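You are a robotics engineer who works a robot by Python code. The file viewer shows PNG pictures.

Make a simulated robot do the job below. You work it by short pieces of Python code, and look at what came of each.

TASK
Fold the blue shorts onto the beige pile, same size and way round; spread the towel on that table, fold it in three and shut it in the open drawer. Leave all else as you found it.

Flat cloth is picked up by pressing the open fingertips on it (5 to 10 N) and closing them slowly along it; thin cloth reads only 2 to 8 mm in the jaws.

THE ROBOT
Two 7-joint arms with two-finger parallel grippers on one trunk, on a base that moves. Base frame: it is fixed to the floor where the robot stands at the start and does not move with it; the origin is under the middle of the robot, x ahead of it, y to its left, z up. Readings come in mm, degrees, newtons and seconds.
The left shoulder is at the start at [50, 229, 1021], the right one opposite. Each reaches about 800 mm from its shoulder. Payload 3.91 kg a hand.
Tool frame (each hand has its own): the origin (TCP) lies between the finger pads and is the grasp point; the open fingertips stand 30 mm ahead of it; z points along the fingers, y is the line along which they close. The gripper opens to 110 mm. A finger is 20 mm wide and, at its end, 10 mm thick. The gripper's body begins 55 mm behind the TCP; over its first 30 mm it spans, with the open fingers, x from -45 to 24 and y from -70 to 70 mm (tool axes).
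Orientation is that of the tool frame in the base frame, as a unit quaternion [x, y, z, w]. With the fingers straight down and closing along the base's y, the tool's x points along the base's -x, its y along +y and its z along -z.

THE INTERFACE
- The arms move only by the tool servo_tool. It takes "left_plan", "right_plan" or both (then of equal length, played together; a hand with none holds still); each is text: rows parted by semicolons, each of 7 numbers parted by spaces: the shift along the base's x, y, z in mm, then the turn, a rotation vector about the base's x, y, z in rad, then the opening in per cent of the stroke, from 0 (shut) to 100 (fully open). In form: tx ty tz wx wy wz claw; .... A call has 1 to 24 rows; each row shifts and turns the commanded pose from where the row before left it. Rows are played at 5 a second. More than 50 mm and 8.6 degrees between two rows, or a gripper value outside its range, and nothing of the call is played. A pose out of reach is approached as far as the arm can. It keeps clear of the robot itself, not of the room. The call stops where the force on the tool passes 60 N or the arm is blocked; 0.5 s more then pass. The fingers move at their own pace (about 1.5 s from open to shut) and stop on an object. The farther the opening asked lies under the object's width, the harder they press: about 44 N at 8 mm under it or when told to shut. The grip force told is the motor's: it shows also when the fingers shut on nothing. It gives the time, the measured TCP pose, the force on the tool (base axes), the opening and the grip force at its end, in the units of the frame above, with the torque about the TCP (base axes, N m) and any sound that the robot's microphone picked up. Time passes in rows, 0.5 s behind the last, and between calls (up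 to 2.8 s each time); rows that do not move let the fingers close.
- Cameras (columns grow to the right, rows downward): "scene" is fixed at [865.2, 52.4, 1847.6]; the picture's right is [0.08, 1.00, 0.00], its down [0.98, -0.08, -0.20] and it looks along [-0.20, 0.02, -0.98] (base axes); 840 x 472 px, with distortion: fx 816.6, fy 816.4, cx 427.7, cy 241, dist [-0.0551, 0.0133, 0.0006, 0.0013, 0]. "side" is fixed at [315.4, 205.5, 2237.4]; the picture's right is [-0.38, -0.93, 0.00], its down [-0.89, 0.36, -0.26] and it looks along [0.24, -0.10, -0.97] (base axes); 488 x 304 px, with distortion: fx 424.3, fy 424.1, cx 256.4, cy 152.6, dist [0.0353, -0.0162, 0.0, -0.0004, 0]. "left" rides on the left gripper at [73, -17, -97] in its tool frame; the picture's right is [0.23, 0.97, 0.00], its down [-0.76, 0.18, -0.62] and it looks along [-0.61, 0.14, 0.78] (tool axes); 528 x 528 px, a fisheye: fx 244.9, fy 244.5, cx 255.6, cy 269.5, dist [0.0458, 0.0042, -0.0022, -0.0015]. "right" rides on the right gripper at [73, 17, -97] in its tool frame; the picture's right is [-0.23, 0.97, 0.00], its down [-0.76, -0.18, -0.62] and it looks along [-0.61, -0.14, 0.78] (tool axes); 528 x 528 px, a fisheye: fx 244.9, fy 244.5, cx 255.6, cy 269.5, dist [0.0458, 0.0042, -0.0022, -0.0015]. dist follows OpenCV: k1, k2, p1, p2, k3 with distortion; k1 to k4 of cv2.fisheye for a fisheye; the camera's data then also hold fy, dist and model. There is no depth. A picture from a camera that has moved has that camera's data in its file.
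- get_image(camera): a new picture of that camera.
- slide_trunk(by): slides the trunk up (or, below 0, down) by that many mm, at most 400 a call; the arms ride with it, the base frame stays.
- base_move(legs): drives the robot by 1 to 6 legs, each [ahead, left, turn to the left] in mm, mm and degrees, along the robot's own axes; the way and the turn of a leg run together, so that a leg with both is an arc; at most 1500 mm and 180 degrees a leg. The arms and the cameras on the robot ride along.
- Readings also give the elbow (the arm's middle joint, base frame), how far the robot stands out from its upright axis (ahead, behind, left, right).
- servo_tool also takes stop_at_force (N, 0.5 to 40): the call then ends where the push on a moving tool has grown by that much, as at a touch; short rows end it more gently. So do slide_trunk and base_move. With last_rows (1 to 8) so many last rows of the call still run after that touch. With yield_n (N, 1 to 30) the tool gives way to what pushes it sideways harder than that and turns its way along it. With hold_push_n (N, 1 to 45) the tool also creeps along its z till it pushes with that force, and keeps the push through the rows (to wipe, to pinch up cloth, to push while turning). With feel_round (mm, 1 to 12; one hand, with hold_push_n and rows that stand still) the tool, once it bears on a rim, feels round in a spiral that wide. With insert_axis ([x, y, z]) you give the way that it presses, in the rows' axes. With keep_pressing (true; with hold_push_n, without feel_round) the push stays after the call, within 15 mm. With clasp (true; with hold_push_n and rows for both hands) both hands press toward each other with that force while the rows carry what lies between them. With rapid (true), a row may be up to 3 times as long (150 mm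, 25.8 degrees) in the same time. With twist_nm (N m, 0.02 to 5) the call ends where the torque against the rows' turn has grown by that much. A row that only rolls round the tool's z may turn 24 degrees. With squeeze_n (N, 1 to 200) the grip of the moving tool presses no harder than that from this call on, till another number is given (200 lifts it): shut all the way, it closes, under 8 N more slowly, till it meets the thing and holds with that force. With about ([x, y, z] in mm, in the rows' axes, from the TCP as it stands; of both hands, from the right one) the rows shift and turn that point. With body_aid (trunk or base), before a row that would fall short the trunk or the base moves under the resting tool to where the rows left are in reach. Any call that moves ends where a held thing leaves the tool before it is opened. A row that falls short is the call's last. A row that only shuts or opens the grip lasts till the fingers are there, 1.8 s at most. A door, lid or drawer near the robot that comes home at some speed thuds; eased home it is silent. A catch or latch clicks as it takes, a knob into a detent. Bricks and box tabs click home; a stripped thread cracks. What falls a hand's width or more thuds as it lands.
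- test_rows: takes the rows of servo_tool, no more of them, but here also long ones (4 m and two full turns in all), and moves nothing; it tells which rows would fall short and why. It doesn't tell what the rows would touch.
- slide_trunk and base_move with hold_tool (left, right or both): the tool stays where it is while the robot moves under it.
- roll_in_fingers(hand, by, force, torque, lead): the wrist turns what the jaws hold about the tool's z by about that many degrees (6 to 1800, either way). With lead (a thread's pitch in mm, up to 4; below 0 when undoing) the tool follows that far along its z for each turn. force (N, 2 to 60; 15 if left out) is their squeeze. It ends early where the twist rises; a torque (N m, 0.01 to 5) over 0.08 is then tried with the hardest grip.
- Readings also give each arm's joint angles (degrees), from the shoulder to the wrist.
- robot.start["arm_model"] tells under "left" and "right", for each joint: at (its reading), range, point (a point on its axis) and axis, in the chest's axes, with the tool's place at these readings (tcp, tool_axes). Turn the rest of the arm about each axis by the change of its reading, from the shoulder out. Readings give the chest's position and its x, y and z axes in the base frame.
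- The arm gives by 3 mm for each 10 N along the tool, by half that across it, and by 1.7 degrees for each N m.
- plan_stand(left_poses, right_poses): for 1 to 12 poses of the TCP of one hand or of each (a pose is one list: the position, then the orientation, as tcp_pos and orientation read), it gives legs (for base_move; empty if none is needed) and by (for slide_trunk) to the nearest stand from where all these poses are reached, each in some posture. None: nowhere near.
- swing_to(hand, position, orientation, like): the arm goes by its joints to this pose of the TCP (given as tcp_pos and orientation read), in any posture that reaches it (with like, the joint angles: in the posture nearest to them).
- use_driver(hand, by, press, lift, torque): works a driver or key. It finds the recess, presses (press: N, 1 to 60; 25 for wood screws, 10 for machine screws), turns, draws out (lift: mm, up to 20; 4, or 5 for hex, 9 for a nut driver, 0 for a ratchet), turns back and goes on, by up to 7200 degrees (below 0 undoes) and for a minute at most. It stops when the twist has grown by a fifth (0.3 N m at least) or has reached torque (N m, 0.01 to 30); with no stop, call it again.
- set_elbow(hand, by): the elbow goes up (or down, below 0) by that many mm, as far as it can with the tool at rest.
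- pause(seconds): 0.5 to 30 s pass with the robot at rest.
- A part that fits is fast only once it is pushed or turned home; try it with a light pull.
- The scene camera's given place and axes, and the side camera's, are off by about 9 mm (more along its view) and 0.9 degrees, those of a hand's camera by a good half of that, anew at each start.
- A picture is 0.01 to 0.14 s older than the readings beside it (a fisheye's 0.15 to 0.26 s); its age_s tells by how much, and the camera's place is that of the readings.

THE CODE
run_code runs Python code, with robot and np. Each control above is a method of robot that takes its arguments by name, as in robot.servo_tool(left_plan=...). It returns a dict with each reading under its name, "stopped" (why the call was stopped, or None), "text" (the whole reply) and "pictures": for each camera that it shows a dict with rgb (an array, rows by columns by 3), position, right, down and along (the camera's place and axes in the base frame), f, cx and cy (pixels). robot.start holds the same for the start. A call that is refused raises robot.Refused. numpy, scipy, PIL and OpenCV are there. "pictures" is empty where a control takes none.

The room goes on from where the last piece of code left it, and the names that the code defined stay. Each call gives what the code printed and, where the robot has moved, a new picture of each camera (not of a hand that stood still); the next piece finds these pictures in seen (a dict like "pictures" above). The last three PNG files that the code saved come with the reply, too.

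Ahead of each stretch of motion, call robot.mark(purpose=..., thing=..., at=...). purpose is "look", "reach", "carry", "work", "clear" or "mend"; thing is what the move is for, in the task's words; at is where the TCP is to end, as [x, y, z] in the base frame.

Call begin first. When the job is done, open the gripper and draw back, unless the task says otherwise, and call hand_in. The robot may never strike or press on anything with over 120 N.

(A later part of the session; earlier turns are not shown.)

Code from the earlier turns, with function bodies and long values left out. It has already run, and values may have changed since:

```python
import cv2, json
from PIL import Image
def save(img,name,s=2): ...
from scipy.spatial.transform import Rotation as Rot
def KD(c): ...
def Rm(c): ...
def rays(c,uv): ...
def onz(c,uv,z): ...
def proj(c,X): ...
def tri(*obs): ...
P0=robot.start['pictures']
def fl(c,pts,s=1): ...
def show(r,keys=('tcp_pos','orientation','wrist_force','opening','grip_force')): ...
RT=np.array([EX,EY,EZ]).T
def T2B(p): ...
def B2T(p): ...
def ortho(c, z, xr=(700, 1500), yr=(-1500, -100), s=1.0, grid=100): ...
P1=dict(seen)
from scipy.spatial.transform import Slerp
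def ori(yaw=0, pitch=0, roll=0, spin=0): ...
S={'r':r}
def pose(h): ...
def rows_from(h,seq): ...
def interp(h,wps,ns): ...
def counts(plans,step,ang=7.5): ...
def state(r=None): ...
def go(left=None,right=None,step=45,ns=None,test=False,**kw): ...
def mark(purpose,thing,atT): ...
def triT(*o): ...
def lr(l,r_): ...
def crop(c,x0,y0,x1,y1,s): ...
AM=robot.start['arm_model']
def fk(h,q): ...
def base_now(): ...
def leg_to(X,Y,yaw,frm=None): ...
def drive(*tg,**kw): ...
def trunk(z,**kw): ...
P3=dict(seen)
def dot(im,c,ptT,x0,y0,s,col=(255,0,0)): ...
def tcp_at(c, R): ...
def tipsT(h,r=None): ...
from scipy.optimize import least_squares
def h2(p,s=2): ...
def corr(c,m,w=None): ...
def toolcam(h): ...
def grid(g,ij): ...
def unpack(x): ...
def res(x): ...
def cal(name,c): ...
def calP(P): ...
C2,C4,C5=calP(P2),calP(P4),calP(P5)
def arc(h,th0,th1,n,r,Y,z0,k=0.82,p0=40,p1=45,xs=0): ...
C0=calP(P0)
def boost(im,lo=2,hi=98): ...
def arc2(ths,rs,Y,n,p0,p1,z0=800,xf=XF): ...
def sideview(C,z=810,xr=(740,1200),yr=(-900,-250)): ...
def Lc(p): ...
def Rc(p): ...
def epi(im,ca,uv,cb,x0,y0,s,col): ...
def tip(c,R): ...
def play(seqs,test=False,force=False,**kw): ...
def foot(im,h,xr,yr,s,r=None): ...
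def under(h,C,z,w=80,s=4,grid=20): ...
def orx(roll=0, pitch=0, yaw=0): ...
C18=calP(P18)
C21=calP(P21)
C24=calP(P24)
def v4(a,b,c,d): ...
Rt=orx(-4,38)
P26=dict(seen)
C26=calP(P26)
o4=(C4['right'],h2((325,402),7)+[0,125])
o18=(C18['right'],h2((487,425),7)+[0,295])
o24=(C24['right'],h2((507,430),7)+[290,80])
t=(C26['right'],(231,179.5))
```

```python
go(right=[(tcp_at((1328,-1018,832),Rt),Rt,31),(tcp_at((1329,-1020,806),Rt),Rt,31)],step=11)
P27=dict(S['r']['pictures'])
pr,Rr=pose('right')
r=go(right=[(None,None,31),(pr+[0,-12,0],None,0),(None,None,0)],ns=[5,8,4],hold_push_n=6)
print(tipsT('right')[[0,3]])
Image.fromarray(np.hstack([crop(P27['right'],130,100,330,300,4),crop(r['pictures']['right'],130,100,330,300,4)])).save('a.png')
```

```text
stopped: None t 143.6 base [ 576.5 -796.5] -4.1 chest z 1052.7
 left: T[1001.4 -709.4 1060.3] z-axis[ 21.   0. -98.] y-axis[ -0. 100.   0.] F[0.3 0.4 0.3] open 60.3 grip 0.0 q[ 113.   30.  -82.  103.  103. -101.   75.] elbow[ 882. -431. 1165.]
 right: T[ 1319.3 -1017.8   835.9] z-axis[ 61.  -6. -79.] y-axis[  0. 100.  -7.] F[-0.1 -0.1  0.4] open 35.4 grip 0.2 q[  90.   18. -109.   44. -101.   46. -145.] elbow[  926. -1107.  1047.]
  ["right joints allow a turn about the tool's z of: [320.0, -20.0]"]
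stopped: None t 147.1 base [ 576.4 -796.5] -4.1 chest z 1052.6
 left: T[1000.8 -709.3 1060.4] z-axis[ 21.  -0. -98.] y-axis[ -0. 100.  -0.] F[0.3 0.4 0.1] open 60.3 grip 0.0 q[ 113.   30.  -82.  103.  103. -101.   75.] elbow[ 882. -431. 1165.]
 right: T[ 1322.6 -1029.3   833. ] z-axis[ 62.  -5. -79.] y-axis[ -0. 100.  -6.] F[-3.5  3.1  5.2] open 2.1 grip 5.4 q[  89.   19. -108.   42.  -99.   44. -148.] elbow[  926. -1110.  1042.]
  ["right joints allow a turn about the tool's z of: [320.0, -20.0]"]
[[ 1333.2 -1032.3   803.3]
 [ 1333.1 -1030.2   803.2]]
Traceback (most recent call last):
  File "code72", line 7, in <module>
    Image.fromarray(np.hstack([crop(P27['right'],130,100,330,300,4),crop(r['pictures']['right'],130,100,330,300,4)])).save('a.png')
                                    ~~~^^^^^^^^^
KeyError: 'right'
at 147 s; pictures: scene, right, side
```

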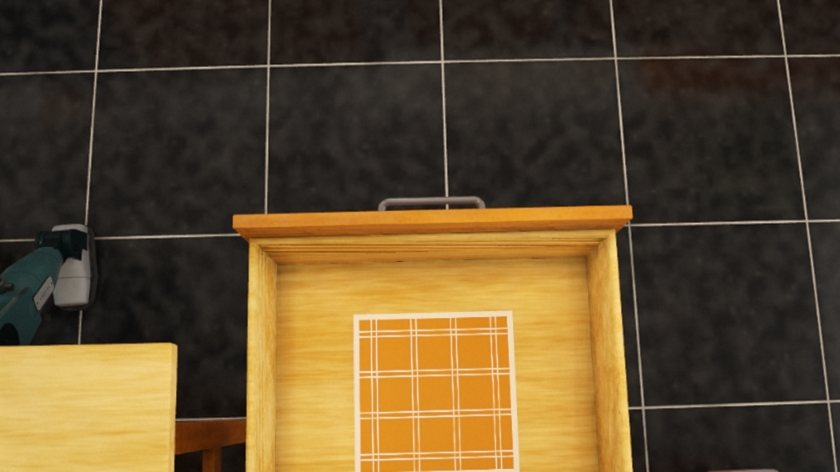

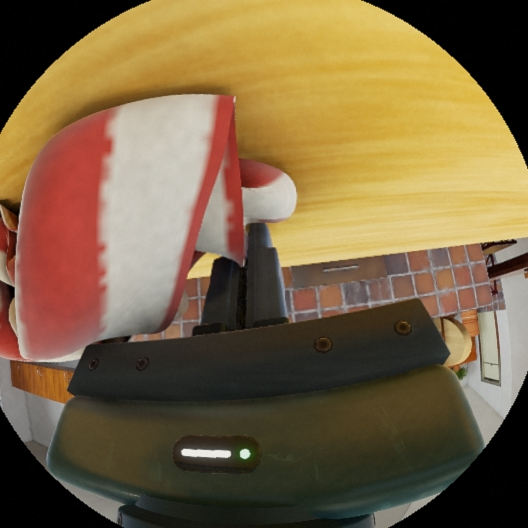

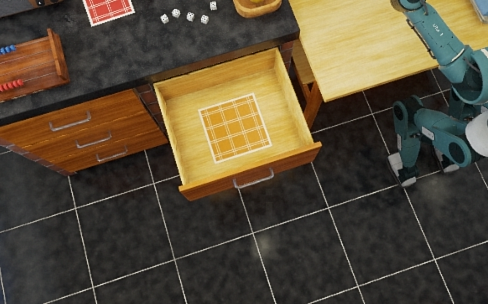

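```python
mark('carry','towel',(1290,-1000,1100))
Ru=orx(0,48)
r=go(right=[(tcp_at((1330,-1026,830),Rt),Rt,0),(tcp_at((1318,-1010,1000),Ru),Ru,0)],step=25)
```

```text
stopped: None t 149.4 base [ 576.5 -796.5] -4.1 chest z 1052.6
 left: T[1001.5 -709.4 1060. ] z-axis[ 21.   0. -98.] y-axis[ -0. 100.   0.] F[0.5 0.4 0.2] open 60.3 grip 0.1 q[ 113.   30.  -82.  103.  103. -101.   75.] elbow[ 882. -431. 1165.]
 right: T[ 1302.5 -1012.5  1025.4] z-axis[ 74.  -0. -67.] y-axis[  0. 100.   0.] F[-0.1  0.5  0. ] open 2.1 grip 6.2 q[ 108.   28. -104.   61. -103.   53. -139.] elbow[  897. -1154.  1134.]
  ["right joints allow a turn about the tool's z of: [320.0, -30.0]"]
at 149 s; pictures: scene, right, side
```

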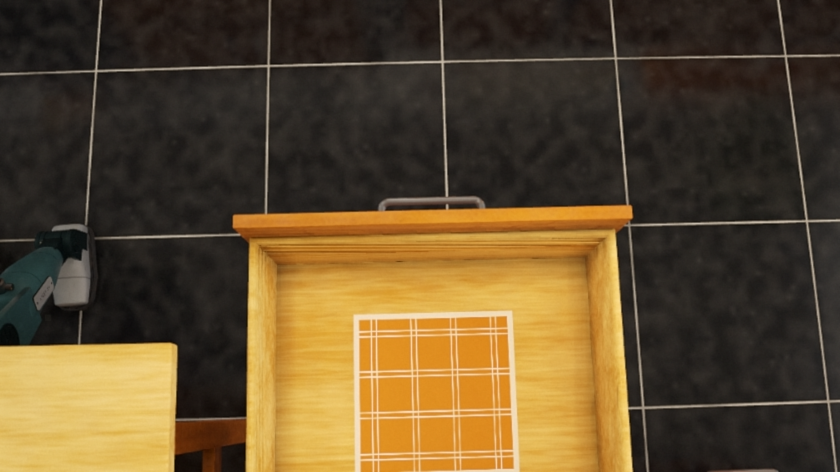

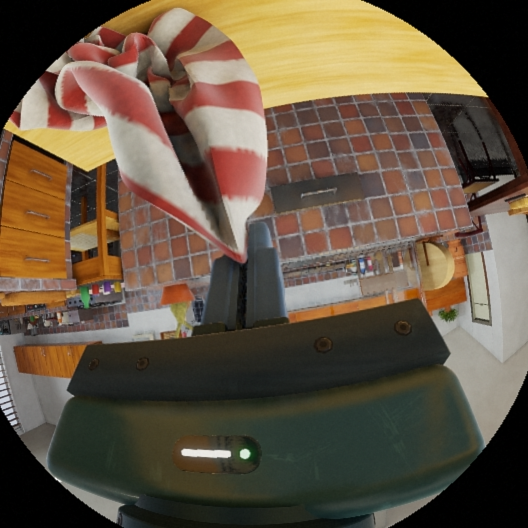

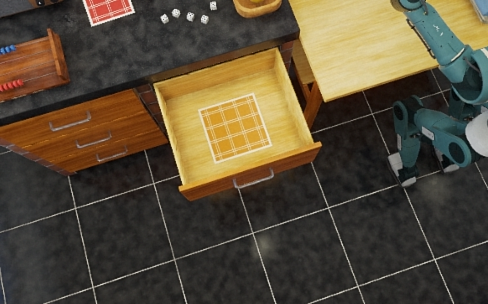

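```python
mark('carry','towel',(1240,-930,1490))
trunk(1240)
Ru=orx(0,70);Rv=ori(-40,52)
r=go(right=[(tip((1305,-990,1380),orx(0,62)),orx(0,62),0),(tip((1280,-930,1480),Ru),Ru,0)],left=[((1010,-680,1260),ori(-20,35),55),((1010,-650,1270),Rv,55)],step=30)
```

```text
stopped: None t 152.7 base [ 576.5 -796.5] -4.1 chest z 1240.1
 left: T[1001.8 -709.7 1246.8] z-axis[ 21.  -0. -98.] y-axis[ -0. 100.  -0.] F[0.2 0.5 0.3] open 60.3 grip 0.0 q[ 113.   30.  -82.  103.  102. -101.   75.] elbow[ 882. -431. 1352.]
 right: T[ 1303.  -1012.   1211.6] z-axis[ 74.  -0. -67.] y-axis[  0. 100.  -0.] F[-0.4 -0.  -0.3] open 2.1 grip 5.7 q[ 108.   27. -106.   61. -102.   53. -139.] elbow[  897. -1153.  1324.]
stopped: None t 155.6 base [ 576.4 -796.5] -4.1 chest z 1240.2
 left: T[1009.6 -649.2 1271.1] z-axis[ 60. -50. -62.] y-axis[64. 77.  0.] F[ 0.6  0.3 -0.2] open 60.3 grip 0.0 q[101.  64. -69. 128.  88. -64.  30.] elbow[ 778. -300. 1276.]
 right: T[1251.4 -929.6 1491.6] z-axis[ 94.  -1. -34.] y-axis[  0. 100.  -1.] F[ 0.1 -0.1 -0.3] open 2.1 grip 6.0 q[ 129.   17.  -98.   57. -108.   60. -134.] elbow[  862. -1101.  1428.]
  ["left joints allow a turn about the tool's z of: [200.0, -140.0]", "right joints allow a turn about the tool's z of: [330.0, -40.0]"]
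at 156 s; pictures: scene, right, left, side
```

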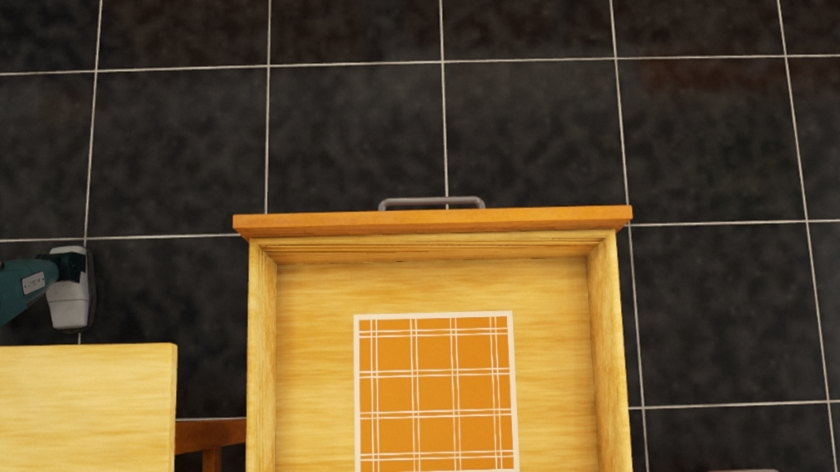

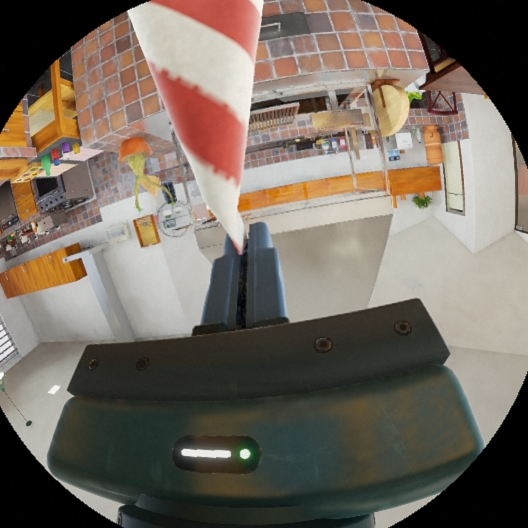

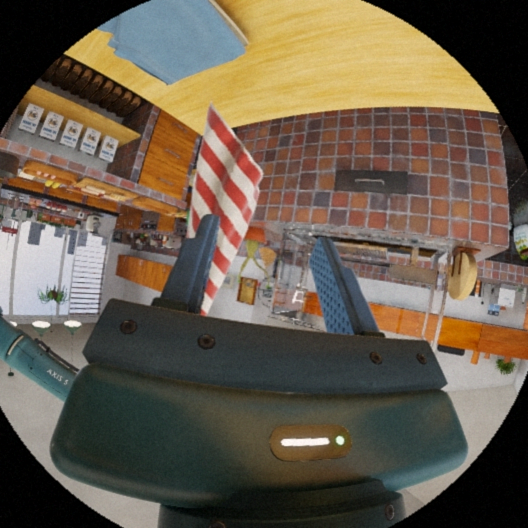

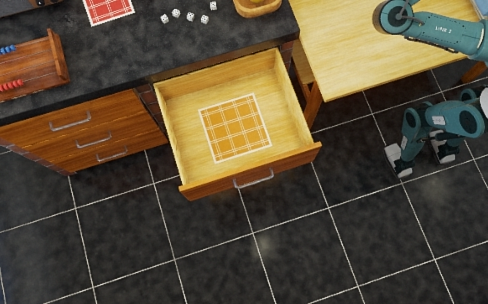

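```python
P28=dict(seen);C28=calP(P28)
def upright(c,p0,w=250,zr=(780,1520),s=1.6,grid=50,n=None):
    p0=np.array(p0,float);cp=B2T(c['position'])
    if n is None: n=p0-cp;n[2]=0
    n=np.array(n,float);n/=np.linalg.norm(n);rt=np.array([n[1],-n[0],0])
    W=int(2*w*s);H=int((zr[1]-zr[0])*s);u,v=np.meshgrid(np.arange(W),np.arange(H))
    X=np.array([p0[0],p0[1],0])+np.outer(u.ravel()/s-w,rt)+np.outer(zr[1]-v.ravel()/s,[0,0,1])
    uv=proj(c,T2B(X)).astype(np.float32)
    im=cv2.remap(np.ascontiguousarray(c['rgb']),uv[:,0].reshape(H,W),uv[:,1].reshape(H,W),cv2.INTER_CUBIC)
    if grid:
        o=im.copy()
        for z in range(int(np.ceil(zr[0]/grid)*grid),zr[1],grid): cv2.line(o,(0,int((zr[1]-z)*s)),(W,int((zr[1]-z)*s)),(0,255,255),1)
        for a in range(-int(w//grid)*grid,w,grid): cv2.line(o,(int((a+w)*s),0),(int((a+w)*s),H),(0,255,255),1)
        im=cv2.addWeighted(im,.8,o,.2,0)
        for z in range(int(np.ceil(zr[0]/grid)*grid),zr[1],grid): cv2.putText(im,str(z),(2,int((zr[1]-z)*s)-2),0,.4,(0,255,255),1,cv2.LINE_AA)
    return im,(lambda px,py:(c,proj(c,T2B(np.array([p0[0],p0[1],0])+(px/s-w)*rt+[0,0,zr[1]-py/s]))[0]))
im,f28=upright(C28['left'],(1280,-930,0),w=220,zr=(800,1500),s=1.8)
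Image.fromarray(im).save('a.png')
```

```text
at 156 s; pictures: a.png
```

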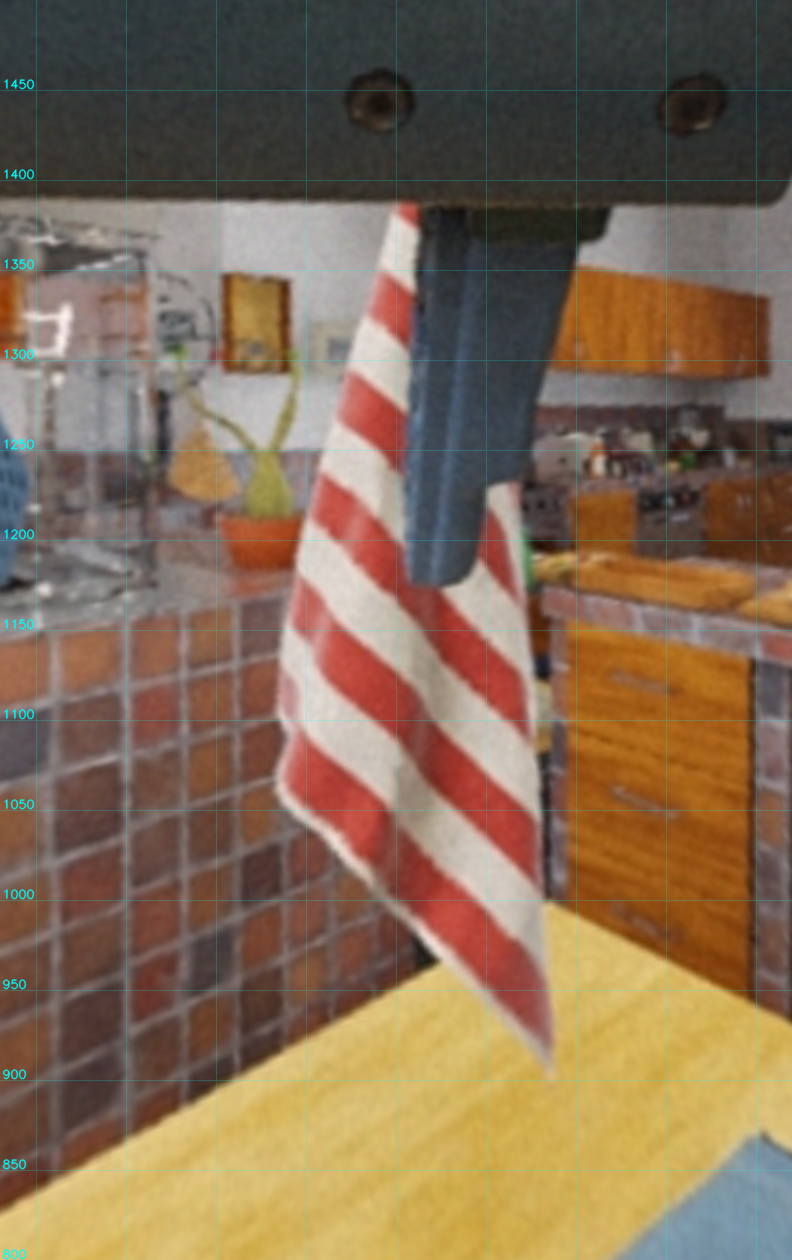

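```python
C1_,C3=calP(P1),calP(P3);sc0,sd0=C0['scene'],C0['side']
print('floor back-left',triT((sd0,h2((503,303),3)),(C1_['left'],h2((912,583))),(C2['left'],h2((977,395))),(C3['left'],(448,180))))
print('rim back-left',triT((sd0,h2((463,251),3)),(C1_['left'],h2((955,651))),(C2['left'],h2((1008,457))),(C3['left'],(466,221))))
print('floor front-left',triT((sc0,h2((1172,514))),(C1_['left'],h2((1037,398)))))
for z in (600,615,630):
    print(z,'floor',B2T(onz(sc0,h2([(554,527),(1172,514)]),z)).round().tolist(),B2T(onz(sd0,h2([(503,303),(822,207)],3),z)).round().tolist())
    print('   mat',B2T(onz(sc0,[(353.5,315),(512,311)],z)).round().tolist(),B2T(onz(sd0,h2([(817,436),(646,490),(595,328),(761,279)],3),z)).round().tolist())
for z in (780,800,820):
    print(z,'rim',B2T(onz(sc0,h2([(499,478),(1231,459)]),z)).round().tolist(),B2T(onz(sd0,h2([(463,251),(835,142)],3),z)).round().tolist())
print('front top',triT((sc0,(233,215.5)),(sd0,h2((964,434),3))),triT((sc0,(632,205.5)),(sd0,h2((539,570),3))))
print('handle',triT((sc0,h2((765,403))),(sd0,h2((817,527),3))),triT((sc0,h2((962,400))),(sd0,h2((708,561),3))))
print('handle hands',triT((C0['right'],h2((912,470))),(C0['left'],h2((68,460)))))
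Image.fromarray(crop(P0['side'],140,30,340,210,6)).save('a.png')
```

```text
floor back-left (array([1028.3,  358.4,  615.8]), [0.6, 3.0, 4.5, 3.5])
rim back-left (array([1041.6,  375.1,  759.9]), [3.4, 2.3, 2.0, 4.5])
floor front-left (array([645. , 366.1, 606.5]), [4.3, 4.3])
600 floor [[639.0, -106.0, 600.0], [639.0, 368.0, 600.0]] [[1035.0, 359.0, 600.0], [1036.0, -102.0, 600.0]]
   mat [[721.0, 11.0, 600.0], [720.0, 251.0, 600.0]] [[722.0, 11.0, 600.0], [722.0, 250.0, 600.0], [961.0, 250.0, 600.0], [959.0, 13.0, 600.0]]
615 floor [[642.0, -104.0, 615.0], [642.0, 365.0, 615.0]] [[1028.0, 358.0, 615.0], [1029.0, -99.0, 615.0]]
   mat [[723.0, 12.0, 615.0], [722.0, 249.0, 615.0]] [[718.0, 13.0, 615.0], [718.0, 249.0, 615.0], [955.0, 250.0, 615.0], [953.0, 15.0, 615.0]]
630 floor [[645.0, -101.0, 630.0], [645.0, 362.0, 630.0]] [[1021.0, 357.0, 630.0], [1022.0, -96.0, 630.0]]
   mat [[725.0, 13.0, 630.0], [724.0, 247.0, 630.0]] [[714.0, 15.0, 630.0], [714.0, 249.0, 630.0], [949.0, 250.0, 630.0], [947.0, 17.0, 630.0]]
780 rim [[639.0, -111.0, 780.0], [637.0, 372.0, 780.0]] [[1035.0, 373.0, 780.0], [1035.0, -111.0, 780.0]]
800 rim [[643.0, -107.0, 800.0], [641.0, 367.0, 800.0]] [[1025.0, 371.0, 800.0], [1024.0, -106.0, 800.0]]
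820 rim [[648.0, -103.0, 820.0], [645.0, 362.0, 820.0]] [[1015.0, 369.0, 820.0], [1014.0, -102.0, 820.0]]
front top (array([ 615.9, -124.4,  815.9]), [0.8, 0.8]) (array([614.4, 386.4, 818.9]), [0.3, 0.3])
handle (array([579.7,  63.8, 732.9]), [1.4, 1.4]) (array([580.8, 200.7, 733.2]), [1.6, 1.6])
handle hands (array([579.3,  65.6, 727.2]), [0.6, 0.6])
at 156 s; pictures: a.png
```

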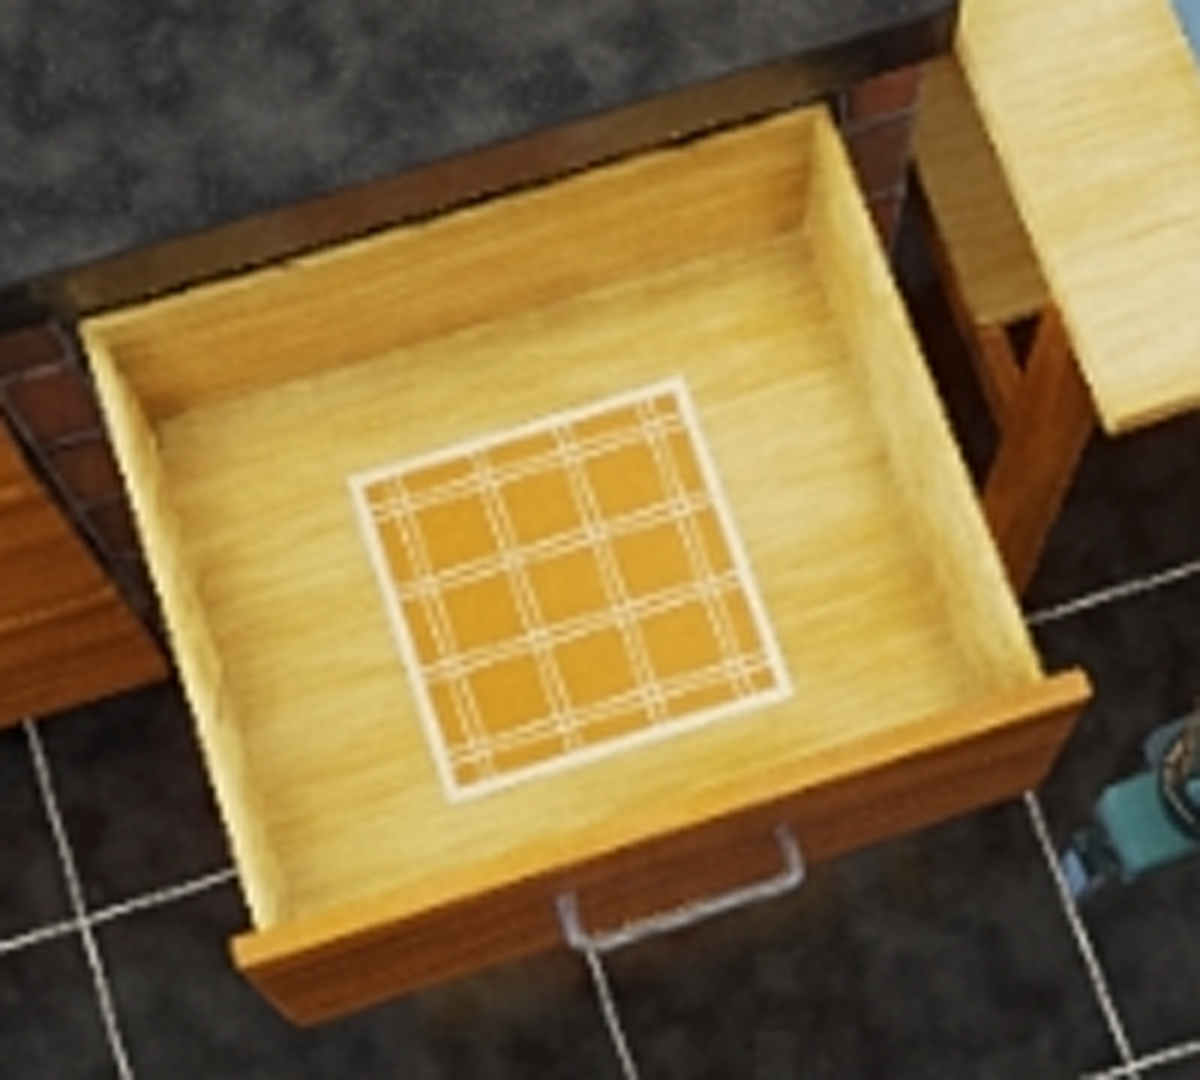

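```python
mark('carry','towel',(1000,-660,1490))
drive((440,-560,0))
Ru=ori(75,70);Rv=ori(-55,55)
a=dict(right=[(tip((1000,-640,1480),Ru),Ru,0)],left=[((860,-390,1150),Rv,55)],step=22)
r=go(**a)
```

```text
[[-136.8, 236.3, 0.2]]
stopped: None t 159.0 base [ 440.1 -563.7] -4.4 chest z 1240.2
 left: T[ 871.5 -413.1 1271. ] z-axis[ 61. -50. -62.] y-axis[64. 77.  0.] F[0.3 0.3 0.1] open 60.3 grip 0.0 q[101.  64. -69. 128.  88. -65.  30.] elbow[ 640.  -65. 1276.]
 right: T[1114.6 -692.9 1491.3] z-axis[ 94.  -0. -34.] y-axis[ -0. 100.  -0.] F[-0.2  0.8  0.3] open 2.1 grip 5.8 q[ 129.   18.  -98.   57. -108.   60. -134.] elbow[ 726. -867. 1428.]
TEST: right hand would fall short: row 6, 7, 8, 9, 10 (row 6: joint 7 at its end (1 is at the shoulder); short by 11.0 mm and 7.0 degrees; another posture of the arm reaches the last pose; with body_aid the robot looks for a place from which the rows are in reach)
Traceback (most recent call last):
  File "code77", line 6, in <module>
    r=go(**a)
  File "code6", line 52, in go
    return play({h:interp(h,w,ns) for h,w in plans.items()},test=test,**kw)
  File "code41", line 8, in play
    raise RuntimeError('not played')
RuntimeError: not played
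at 159 s; pictures: scene, right, left, side
```

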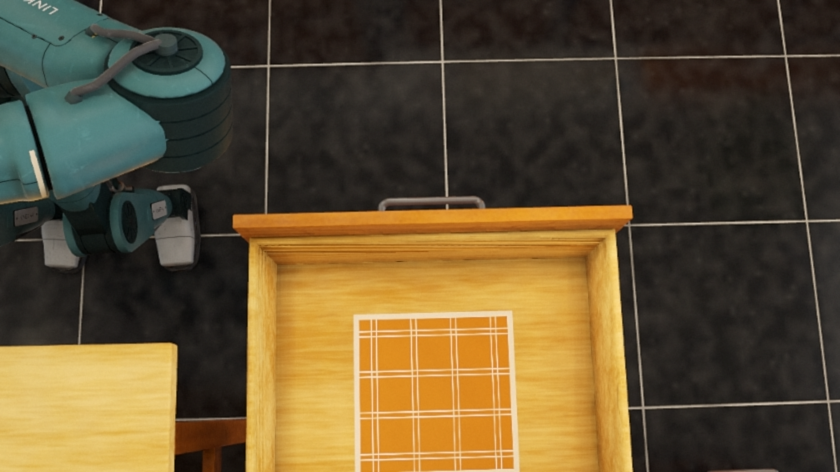

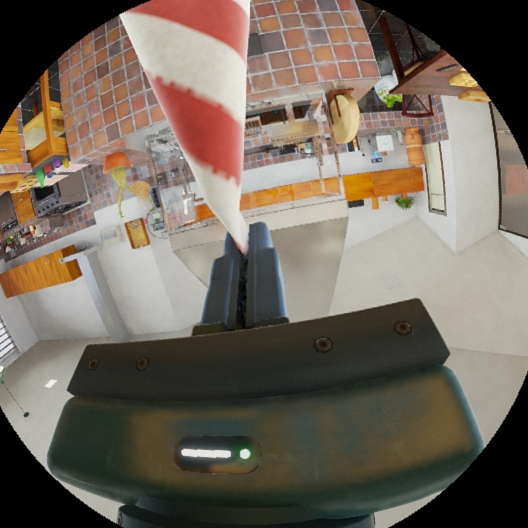

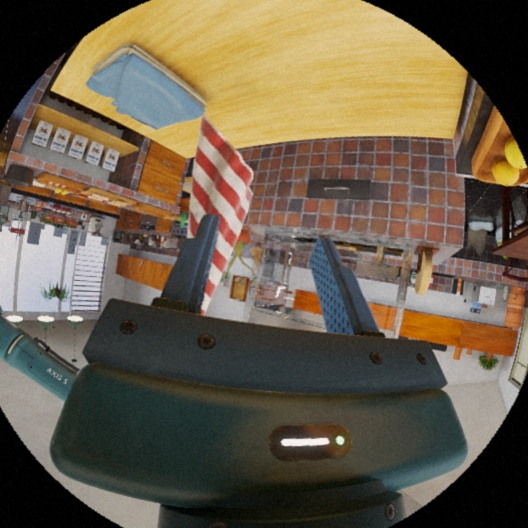

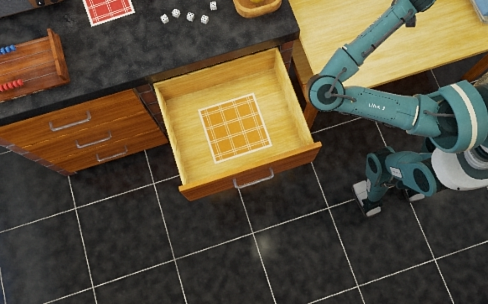

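```python
def chestT(base=None,z=None):
    bx,by,yaw=base or base_now();z=z or S['r']['chest position'][2]
    return np.array([bx,by,z]),Rot.from_euler('z',yaw,degrees=True).as_matrix()
def fkT(h,q,base=None,z=None):
    c,C=chestT(base,z);p,R,pts=fk(h,q);return C@p+c,C@R,[C@x+c for x in pts]
def ik(h,p,R,seed,base=None,z=None,w=0.02):
    M=RT.T@R.as_matrix();lo,hi=np.array(AM[h]['range']).T;seed=np.clip(np.array(seed,float),lo+1,hi-1)
    def f(q):
        a,A,_=fkT(h,q,base,z);return np.r_[a-p,Rot.from_matrix(A@M.T).as_rotvec()*300,w*(q-seed)]
    s=least_squares(f,seed,bounds=(lo,hi));return s.x,round(float(np.linalg.norm(s.fun[:6])),1)
q0=np.array(S['r']['right_joint angles'])
Ru=ori(80,70);pt=tip((1010,-640,1480),Ru)
q1,e=ik('right',pt,Ru,[q0[0],q0[1]+20,q0[2]+15,q0[3],20,-70,0]);print(q0,q1,e)
for t in np.linspace(0,1,7):
    p,R,_=fkT('right',q0+(q1-q0)*t);print(p+R@[0,0,30],np.round(R[:,2]*100),np.round(R[:,0]*100))
```

```text
[ 129.    17.5  -97.9   56.9 -108.    60.2 -133.8] [103.8  14.7 -26.2  43.5  99.7 -94.1 -35.7] 0.0
[1142.4 -701.  1481.5] [ 94.  -1. -34.] [-34.  -0. -94.]
[1096.3 -556.8 1552.6] [75. 66. -8.] [-59.  61. -52.]
[1055.3 -569.5 1689.7] [56. 66. 50.] [-83.  42.  37.]
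[1094.1 -690.4 1732.5] [72. 22. 66.] [-52. -47.  72.]
[1159.6 -753.7 1633.7] [97.  7. 22.] [  4. -99.  12.]
[1139.7 -697.6 1511.7] [ 82.  49. -29.] [ 20. -73. -66.]
[1010. -640. 1480.] [ 16.  93. -34.] [ -6. -34. -94.]
at 159 s; pictures: none, as the robot has not moved
```

```python
Ru=ori(60,70,0,40);Rv=ori(-80,55)
a=dict(right=[(tip((990,-640,1480),Ru),Ru,0)],left=[((990,-420,1170),Rv,55)],step=20)
r=go(**a)
```

```text
stopped: None t 164.5 base [ 440.  -563.6] -4.4 chest z 1239.2
 left: T[ 990.2 -420.3 1170.2] z-axis[ 14. -81. -57.] y-axis[99. 17. -1.] F[0.3 0.3 0. ] open 60.3 grip 0.1 q[ 80.  47. -68.  84. 122. -66. -50.] elbow[ 712. -119. 1209.]
 right: T[ 975.3 -665.3 1490.9] z-axis[ 47.  81. -34.] y-axis[-55.  58.  60.] F[-0.5  0.4 -0.2] open 2.1 grip 6.8 q[ 116.   38.  -68.   75.  -62.   62. -152.] elbow[ 716. -967. 1357.]
  ["left joints allow a turn about the tool's z of: [130.0, -240.0]", "right joints allow a turn about the tool's z of: [360.0, -20.0]"]
at 165 s; pictures: scene, right, left, side
```

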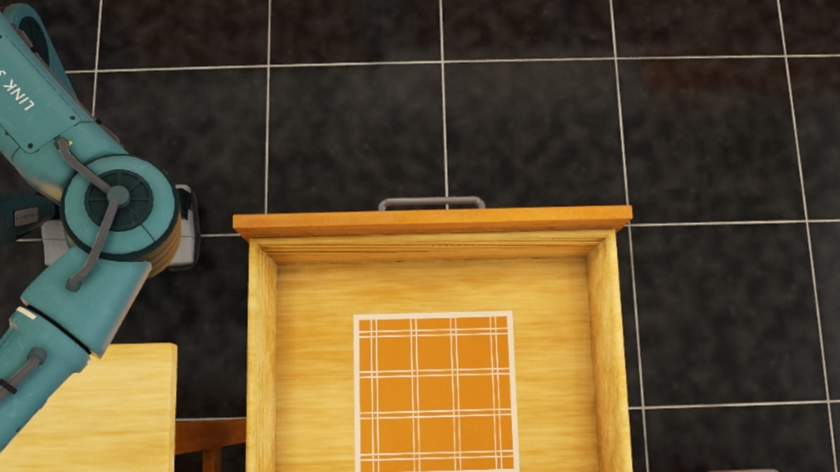

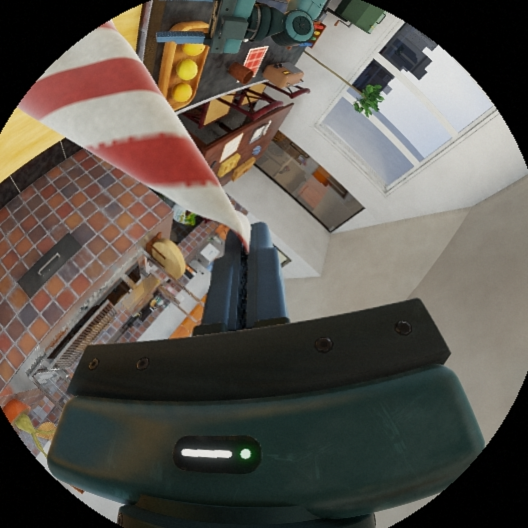

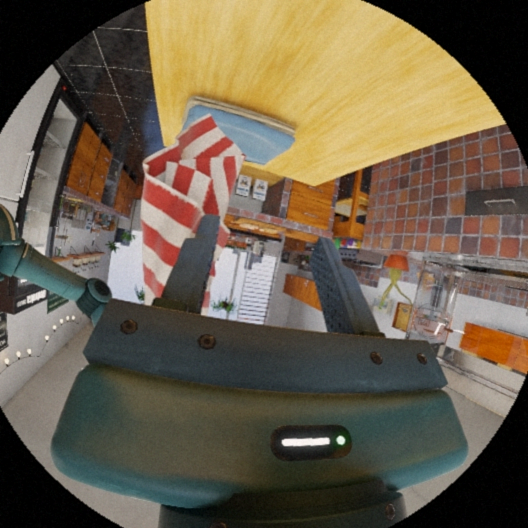

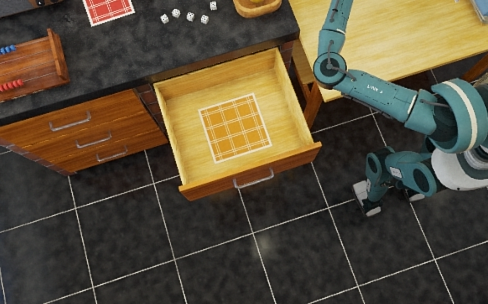

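```python
def snap(c):
    g=robot.get_image(camera=c);return cal(c,g['pictures'][c])
s1=snap('left');robot.pause(seconds=1.5);s2=snap('left');robot.pause(seconds=0.5);s3=snap('left')
ims=[]
for s_ in (s1,s2,s3):
    im,f29=upright(s_,(990,-640,0),w=150,zr=(850,1350),s=1.7);ims.append(im)
Image.fromarray(np.hstack(ims)).save('a.png')
```

```text
at 170 s; pictures: scene, side, a.png
```

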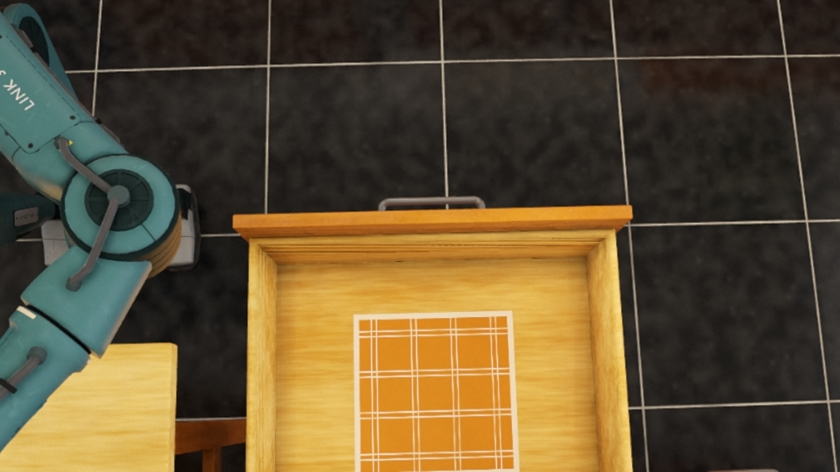

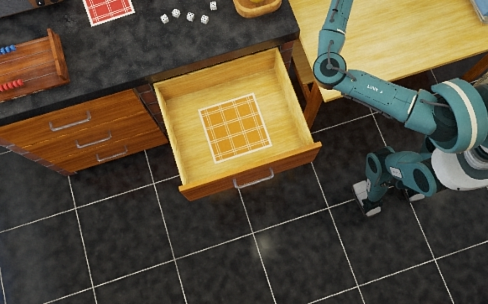

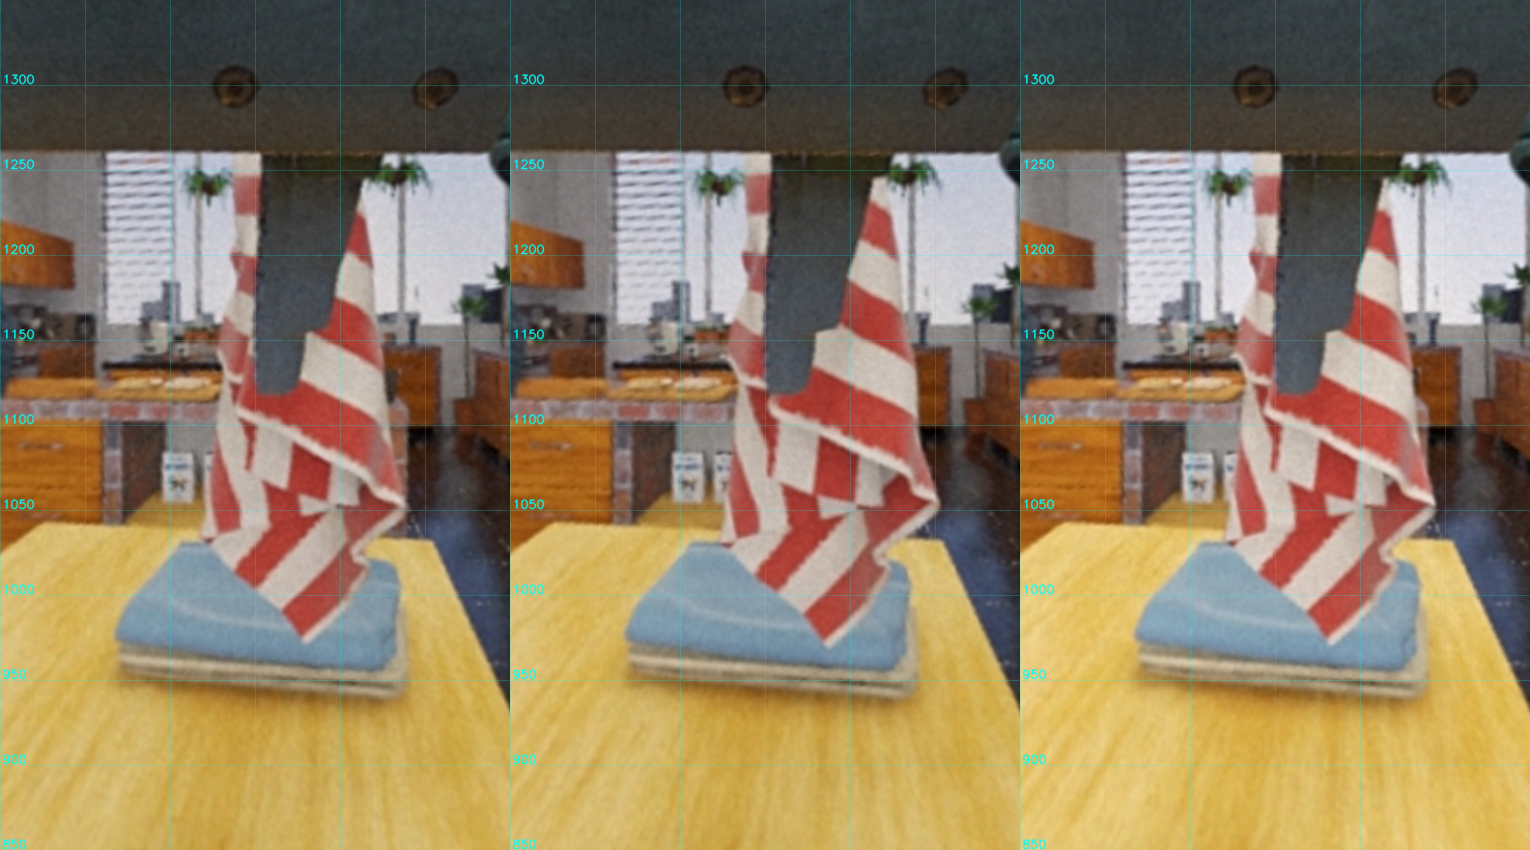

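```python
mark('reach','towel',(985,-590,1130))
Rv=ori(-88,66)
r=go(left=[((965,-490,1150),Rv,100)],step=25)
robot.pause(seconds=1.5);s4=snap('left');robot.pause(seconds=0.6);s5=snap('left')
ims=[]
for s_ in (s4,s5):
    im,f30=upright(s_,(990,-640,0),w=130,zr=(900,1300),s=2.6);ims.append(im)
Image.fromarray(np.hstack(ims)).save('a.png')
```

```text
stopped: None t 171.7 base [ 439.9 -563.5] -4.4 chest z 1239.2
 left: T[ 964.6 -490.2 1149.9] z-axis[  4. -91. -40.] y-axis[100.   4.   0.] F[ 0.4  0.2 -0.2] open 109.7 grip 0.1 q[ 71.  42. -63.  88. 126. -59. -57.] elbow[ 721. -140. 1167.]
 right: T[ 975.6 -665.4 1490.4] z-axis[ 47.  81. -34.] y-axis[-55.  57.  60.] F[-0.1  0.4  0. ] open 2.1 grip 5.8 q[ 116.   38.  -68.   75.  -62.   62. -152.] elbow[ 717. -969. 1356.]
  ["left joints allow a turn about the tool's z of: [120.0, -250.0]"]
at 174 s; pictures: scene, left, side, a.png
```

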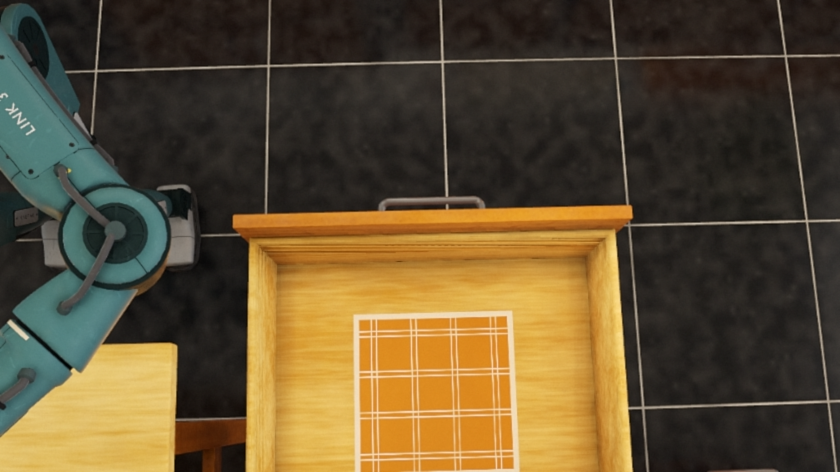

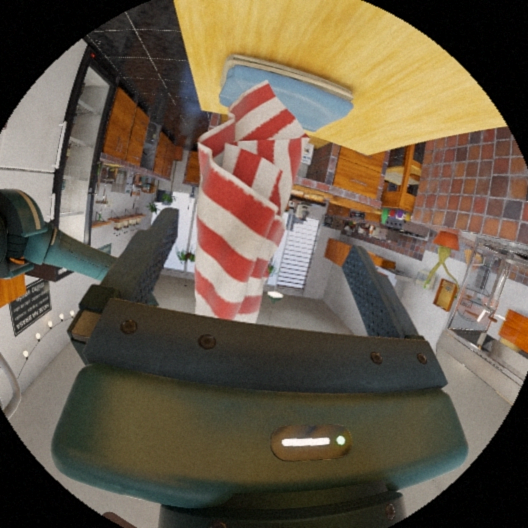

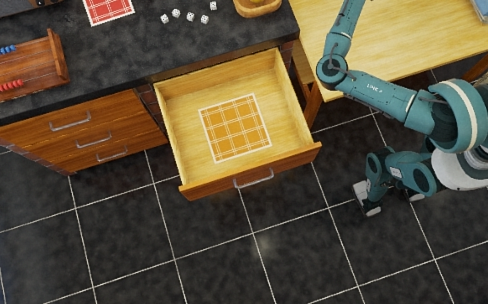

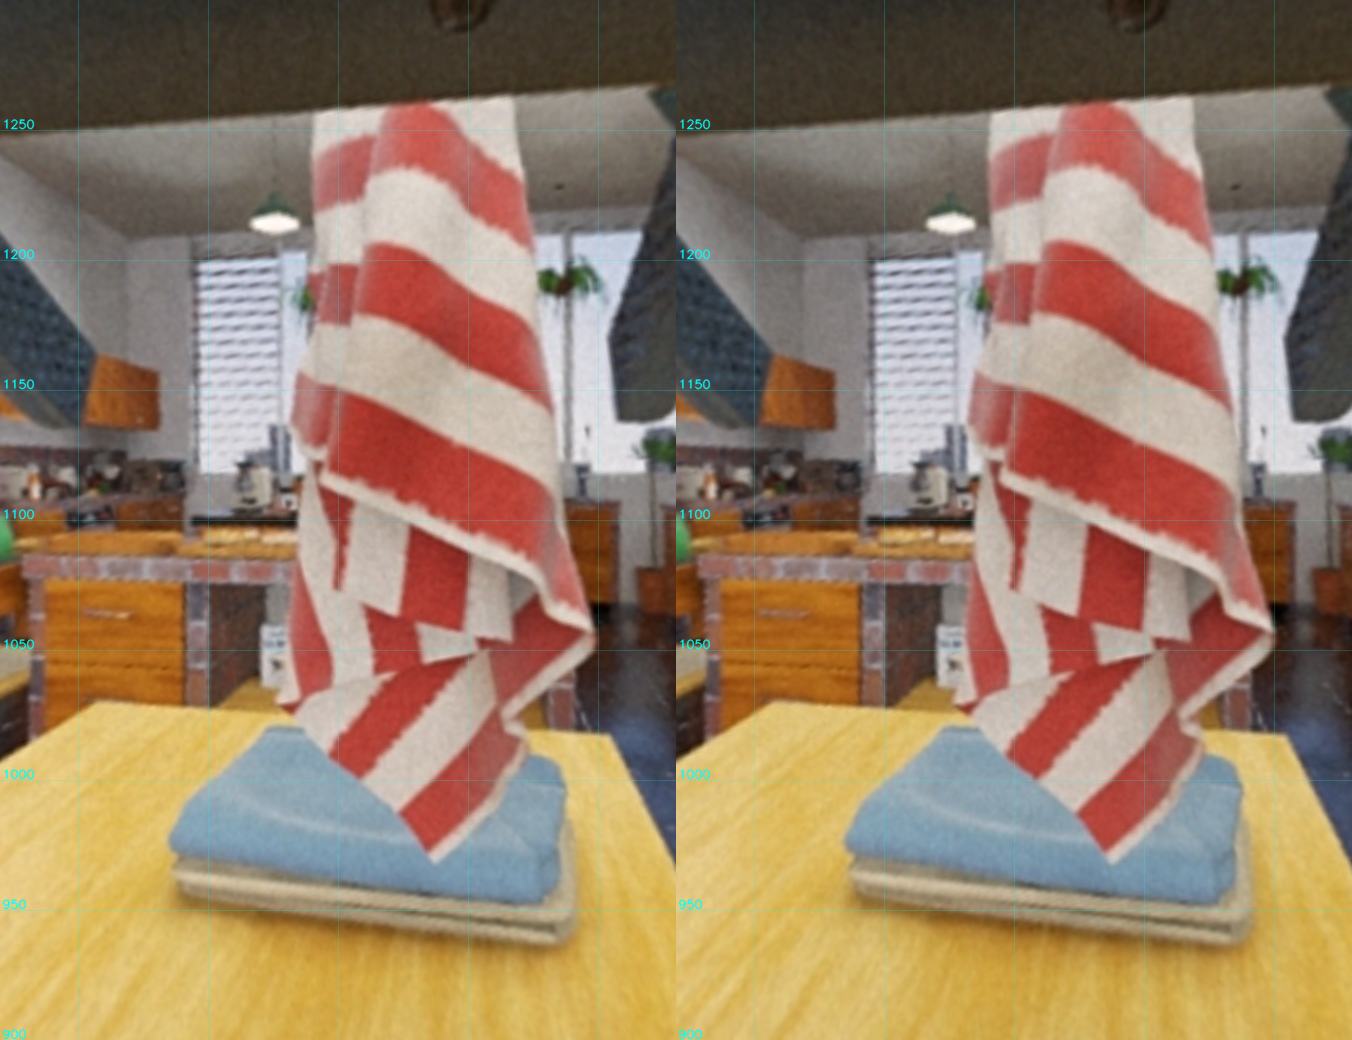

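```python
def twist(R,e=np.array([.79,0,.62])):
    M=RT.T@R.as_matrix();w=M@e;w/=np.linalg.norm(w);ax=np.cross(w,[0,0,-1]);a=np.arctan2(np.linalg.norm(ax),-w[2])
    A=Rot.from_rotvec(ax/np.linalg.norm(ax)*a).as_matrix()@M;y=A[:,1];return round(np.degrees(np.arctan2(-y[0],y[1]))),round(np.degrees(a))
print('start',twist(ori(0,70)),'now',twist(ori(60,70,0,40)))
for yw,p,s in [(0,55,90),(0,55,135),(0,45,135),(-20,45,135),(-20,45,160),(0,40,180),(-30,50,100),(-40,50,60)]:
    R=ori(yw,p,0,s);q,e=ik('right',tip((950,-660,1400),R),R,[116,30,-90,75,-90,80,-130+s]);print(yw,p,s,twist(R),q.round(),e)
def ob(s_,f,p): return f(*p)
_,fa=upright(s3,(990,-640,0),w=150,zr=(850,1350),s=1.7);_,fb=upright(s5,(990,-640,0),w=130,zr=(900,1300),s=2.6)
for n,a,b in [('C',(1331-1020,645),(1112-676,863)),('D',(1275-1020,472),(1015-676,590)),('wing',(1266-1020,411),(1002-676,481)),('B?',(1232-1020,357),(969-676,432)),('right fold',(1434-1020,505),(1273-676,635))]:
    print(n,triT(fa(*a),fb(*b)))
```

```text
start (0, 18) now (40, 39)
0 55 90 (-62, 69) [ 133.   30.  -86.  100. -101.   89.  -21.] 0.0
0 55 135 (-110, 96) [ 133.   30.  -86.  100. -101.   89.   24.] 0.0
0 45 135 (-116, 88) [133.  27. -86.  90. -91.  93.  18.] 0.0
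-20 45 135 (-136, 88) [136.  18. -92.  83. -93. 102.  34.] 0.0
-20 45 160 (-170, 95) [136.  18. -92.  83. -93. 102.  59.] 0.0
0 40 180 (-180, 92) [133.  25. -86.  85. -87.  95.  59.] 0.0
-30 50 100 (-104, 73) [137.  13. -95.  81. -96. 106.   7.] 0.0
-40 50 60 (-80, 46) [137.   8. -97.  74. -96. 111. -28.] 0.0
C (array([ 961.6, -781. ,  894. ]), [0.9, 0.9])
D (array([ 989.2, -636.5, 1073.5]), [0.4, 0.4])
wing (array([ 988.3, -603.3, 1115. ]), [1.7, 1.7])
B? (array([1026.2, -700.7, 1136.3]), [2.4, 2.4])
right fold (array([ 902.9, -600. , 1069.3]), [1.5, 1.5])
at 174 s; pictures: none, as the robot has not moved
```

```python
mark('work','towel',(935,-660,1440))
n=20;sr=[];sl=[];pl,Rl=pose('left');Rv=ori(-85,64);SL=Slerp([0,1],Rot.concatenate([Rl,Rv]))
for i in range(1,n+1):
    t=i/n;t=.5*t+.5*(3*t*t-2*t**3);R=ori(60-70*t,70-25*t,0,40+105*t)
    sr.append((tip(np.array([990,-640,1480])+t*np.array([-40,-20,-60]),R),R,0))
    sl.append((pl+t*(np.array([935,-465,1095])-pl),SL(t),100))
r=play({'left':sl,'right':sr})
robot.pause(seconds=3);s6=snap('left');robot.pause(seconds=0.6);s7=snap('left')
ims=[]
for s_ in (s6,s7):
    im,f31=upright(s_,(950,-660,0),w=150,zr=(830,1250),s=2.3);ims.append(im)
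Image.fromarray(np.hstack(ims)).save('a.png')
```

```text
Traceback (most recent call last):
  File "code83", line 8, in <module>
    r=play({'left':sl,'right':sr})
  File "code41", line 9, in play
    r=robot.servo_tool(**a,**kw);S['r']=r
Refused: row 7 steps farther than a row can; nothing moved
at 174 s; pictures: scene, side
```

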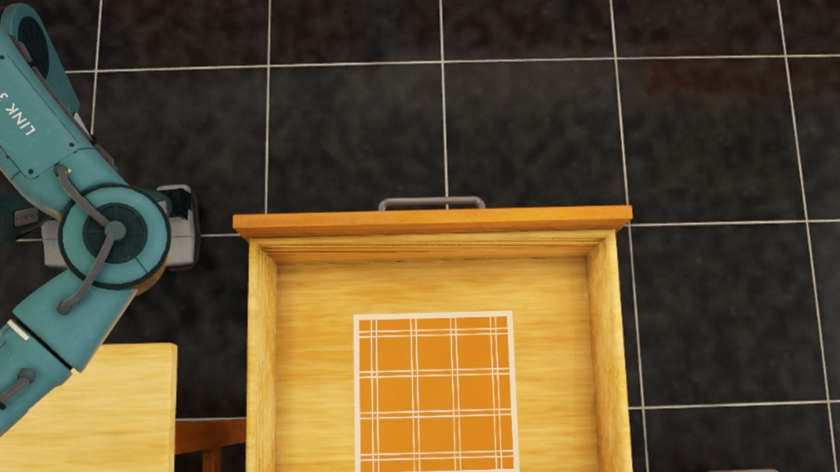

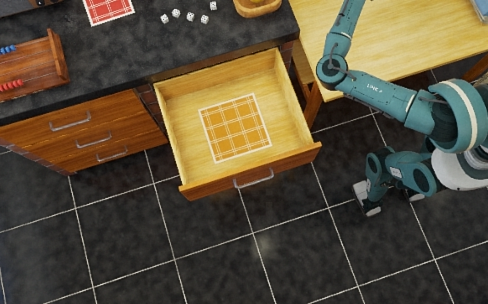

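```python
n=24;sr=[];sl=[]
for i in range(1,n+1):
    t=i/n;t=.7*t+.3*(3*t*t-2*t**3);R=ori(60-70*t,70-25*t,0,40+105*t)
    sr.append((tip(np.array([990,-640,1480])+t*np.array([-40,-20,-60]),R),R,0))
    sl.append((pl+t*(np.array([935,-465,1095])-pl),SL(t),100))
r=play({'left':sl,'right':sr})
robot.pause(seconds=3);s6=snap('left');robot.pause(seconds=0.6);s7=snap('left')
ims=[]
for s_ in (s6,s7):
    im,f31=upright(s_,(950,-660,0),w=150,zr=(830,1250),s=2.3);ims.append(im)
Image.fromarray(np.hstack(ims)).save('a.png')
```

```text
stopped: None t 179.3 base [ 439.9 -563.5] -4.4 chest z 1240.5
 left: T[ 935.5 -463.8 1095.1] z-axis[  8. -90. -44.] y-axis[100.   9.   1.] F[0.5 0.1 0.1] open 109.7 grip 0.0 q[ 64.  50. -65.  96. 124. -52. -59.] elbow[ 685. -109. 1152.]
 right: T[ 929.2 -655.5 1442.1] z-axis[ 70. -12. -71.] y-axis[ 26. -88.  40.] F[-0.   0.4 -0.2] open 2.1 grip 5.9 q[ 146.   21. -102.   83.  -82.   89.   33.] elbow[ 659. -884. 1484.]
  ["left joints allow a turn about the tool's z of: [120.0, -250.0]", "right joints allow a turn about the tool's z of: [140.0, -200.0]"]
at 184 s; pictures: scene, right, left, side, a.png
```

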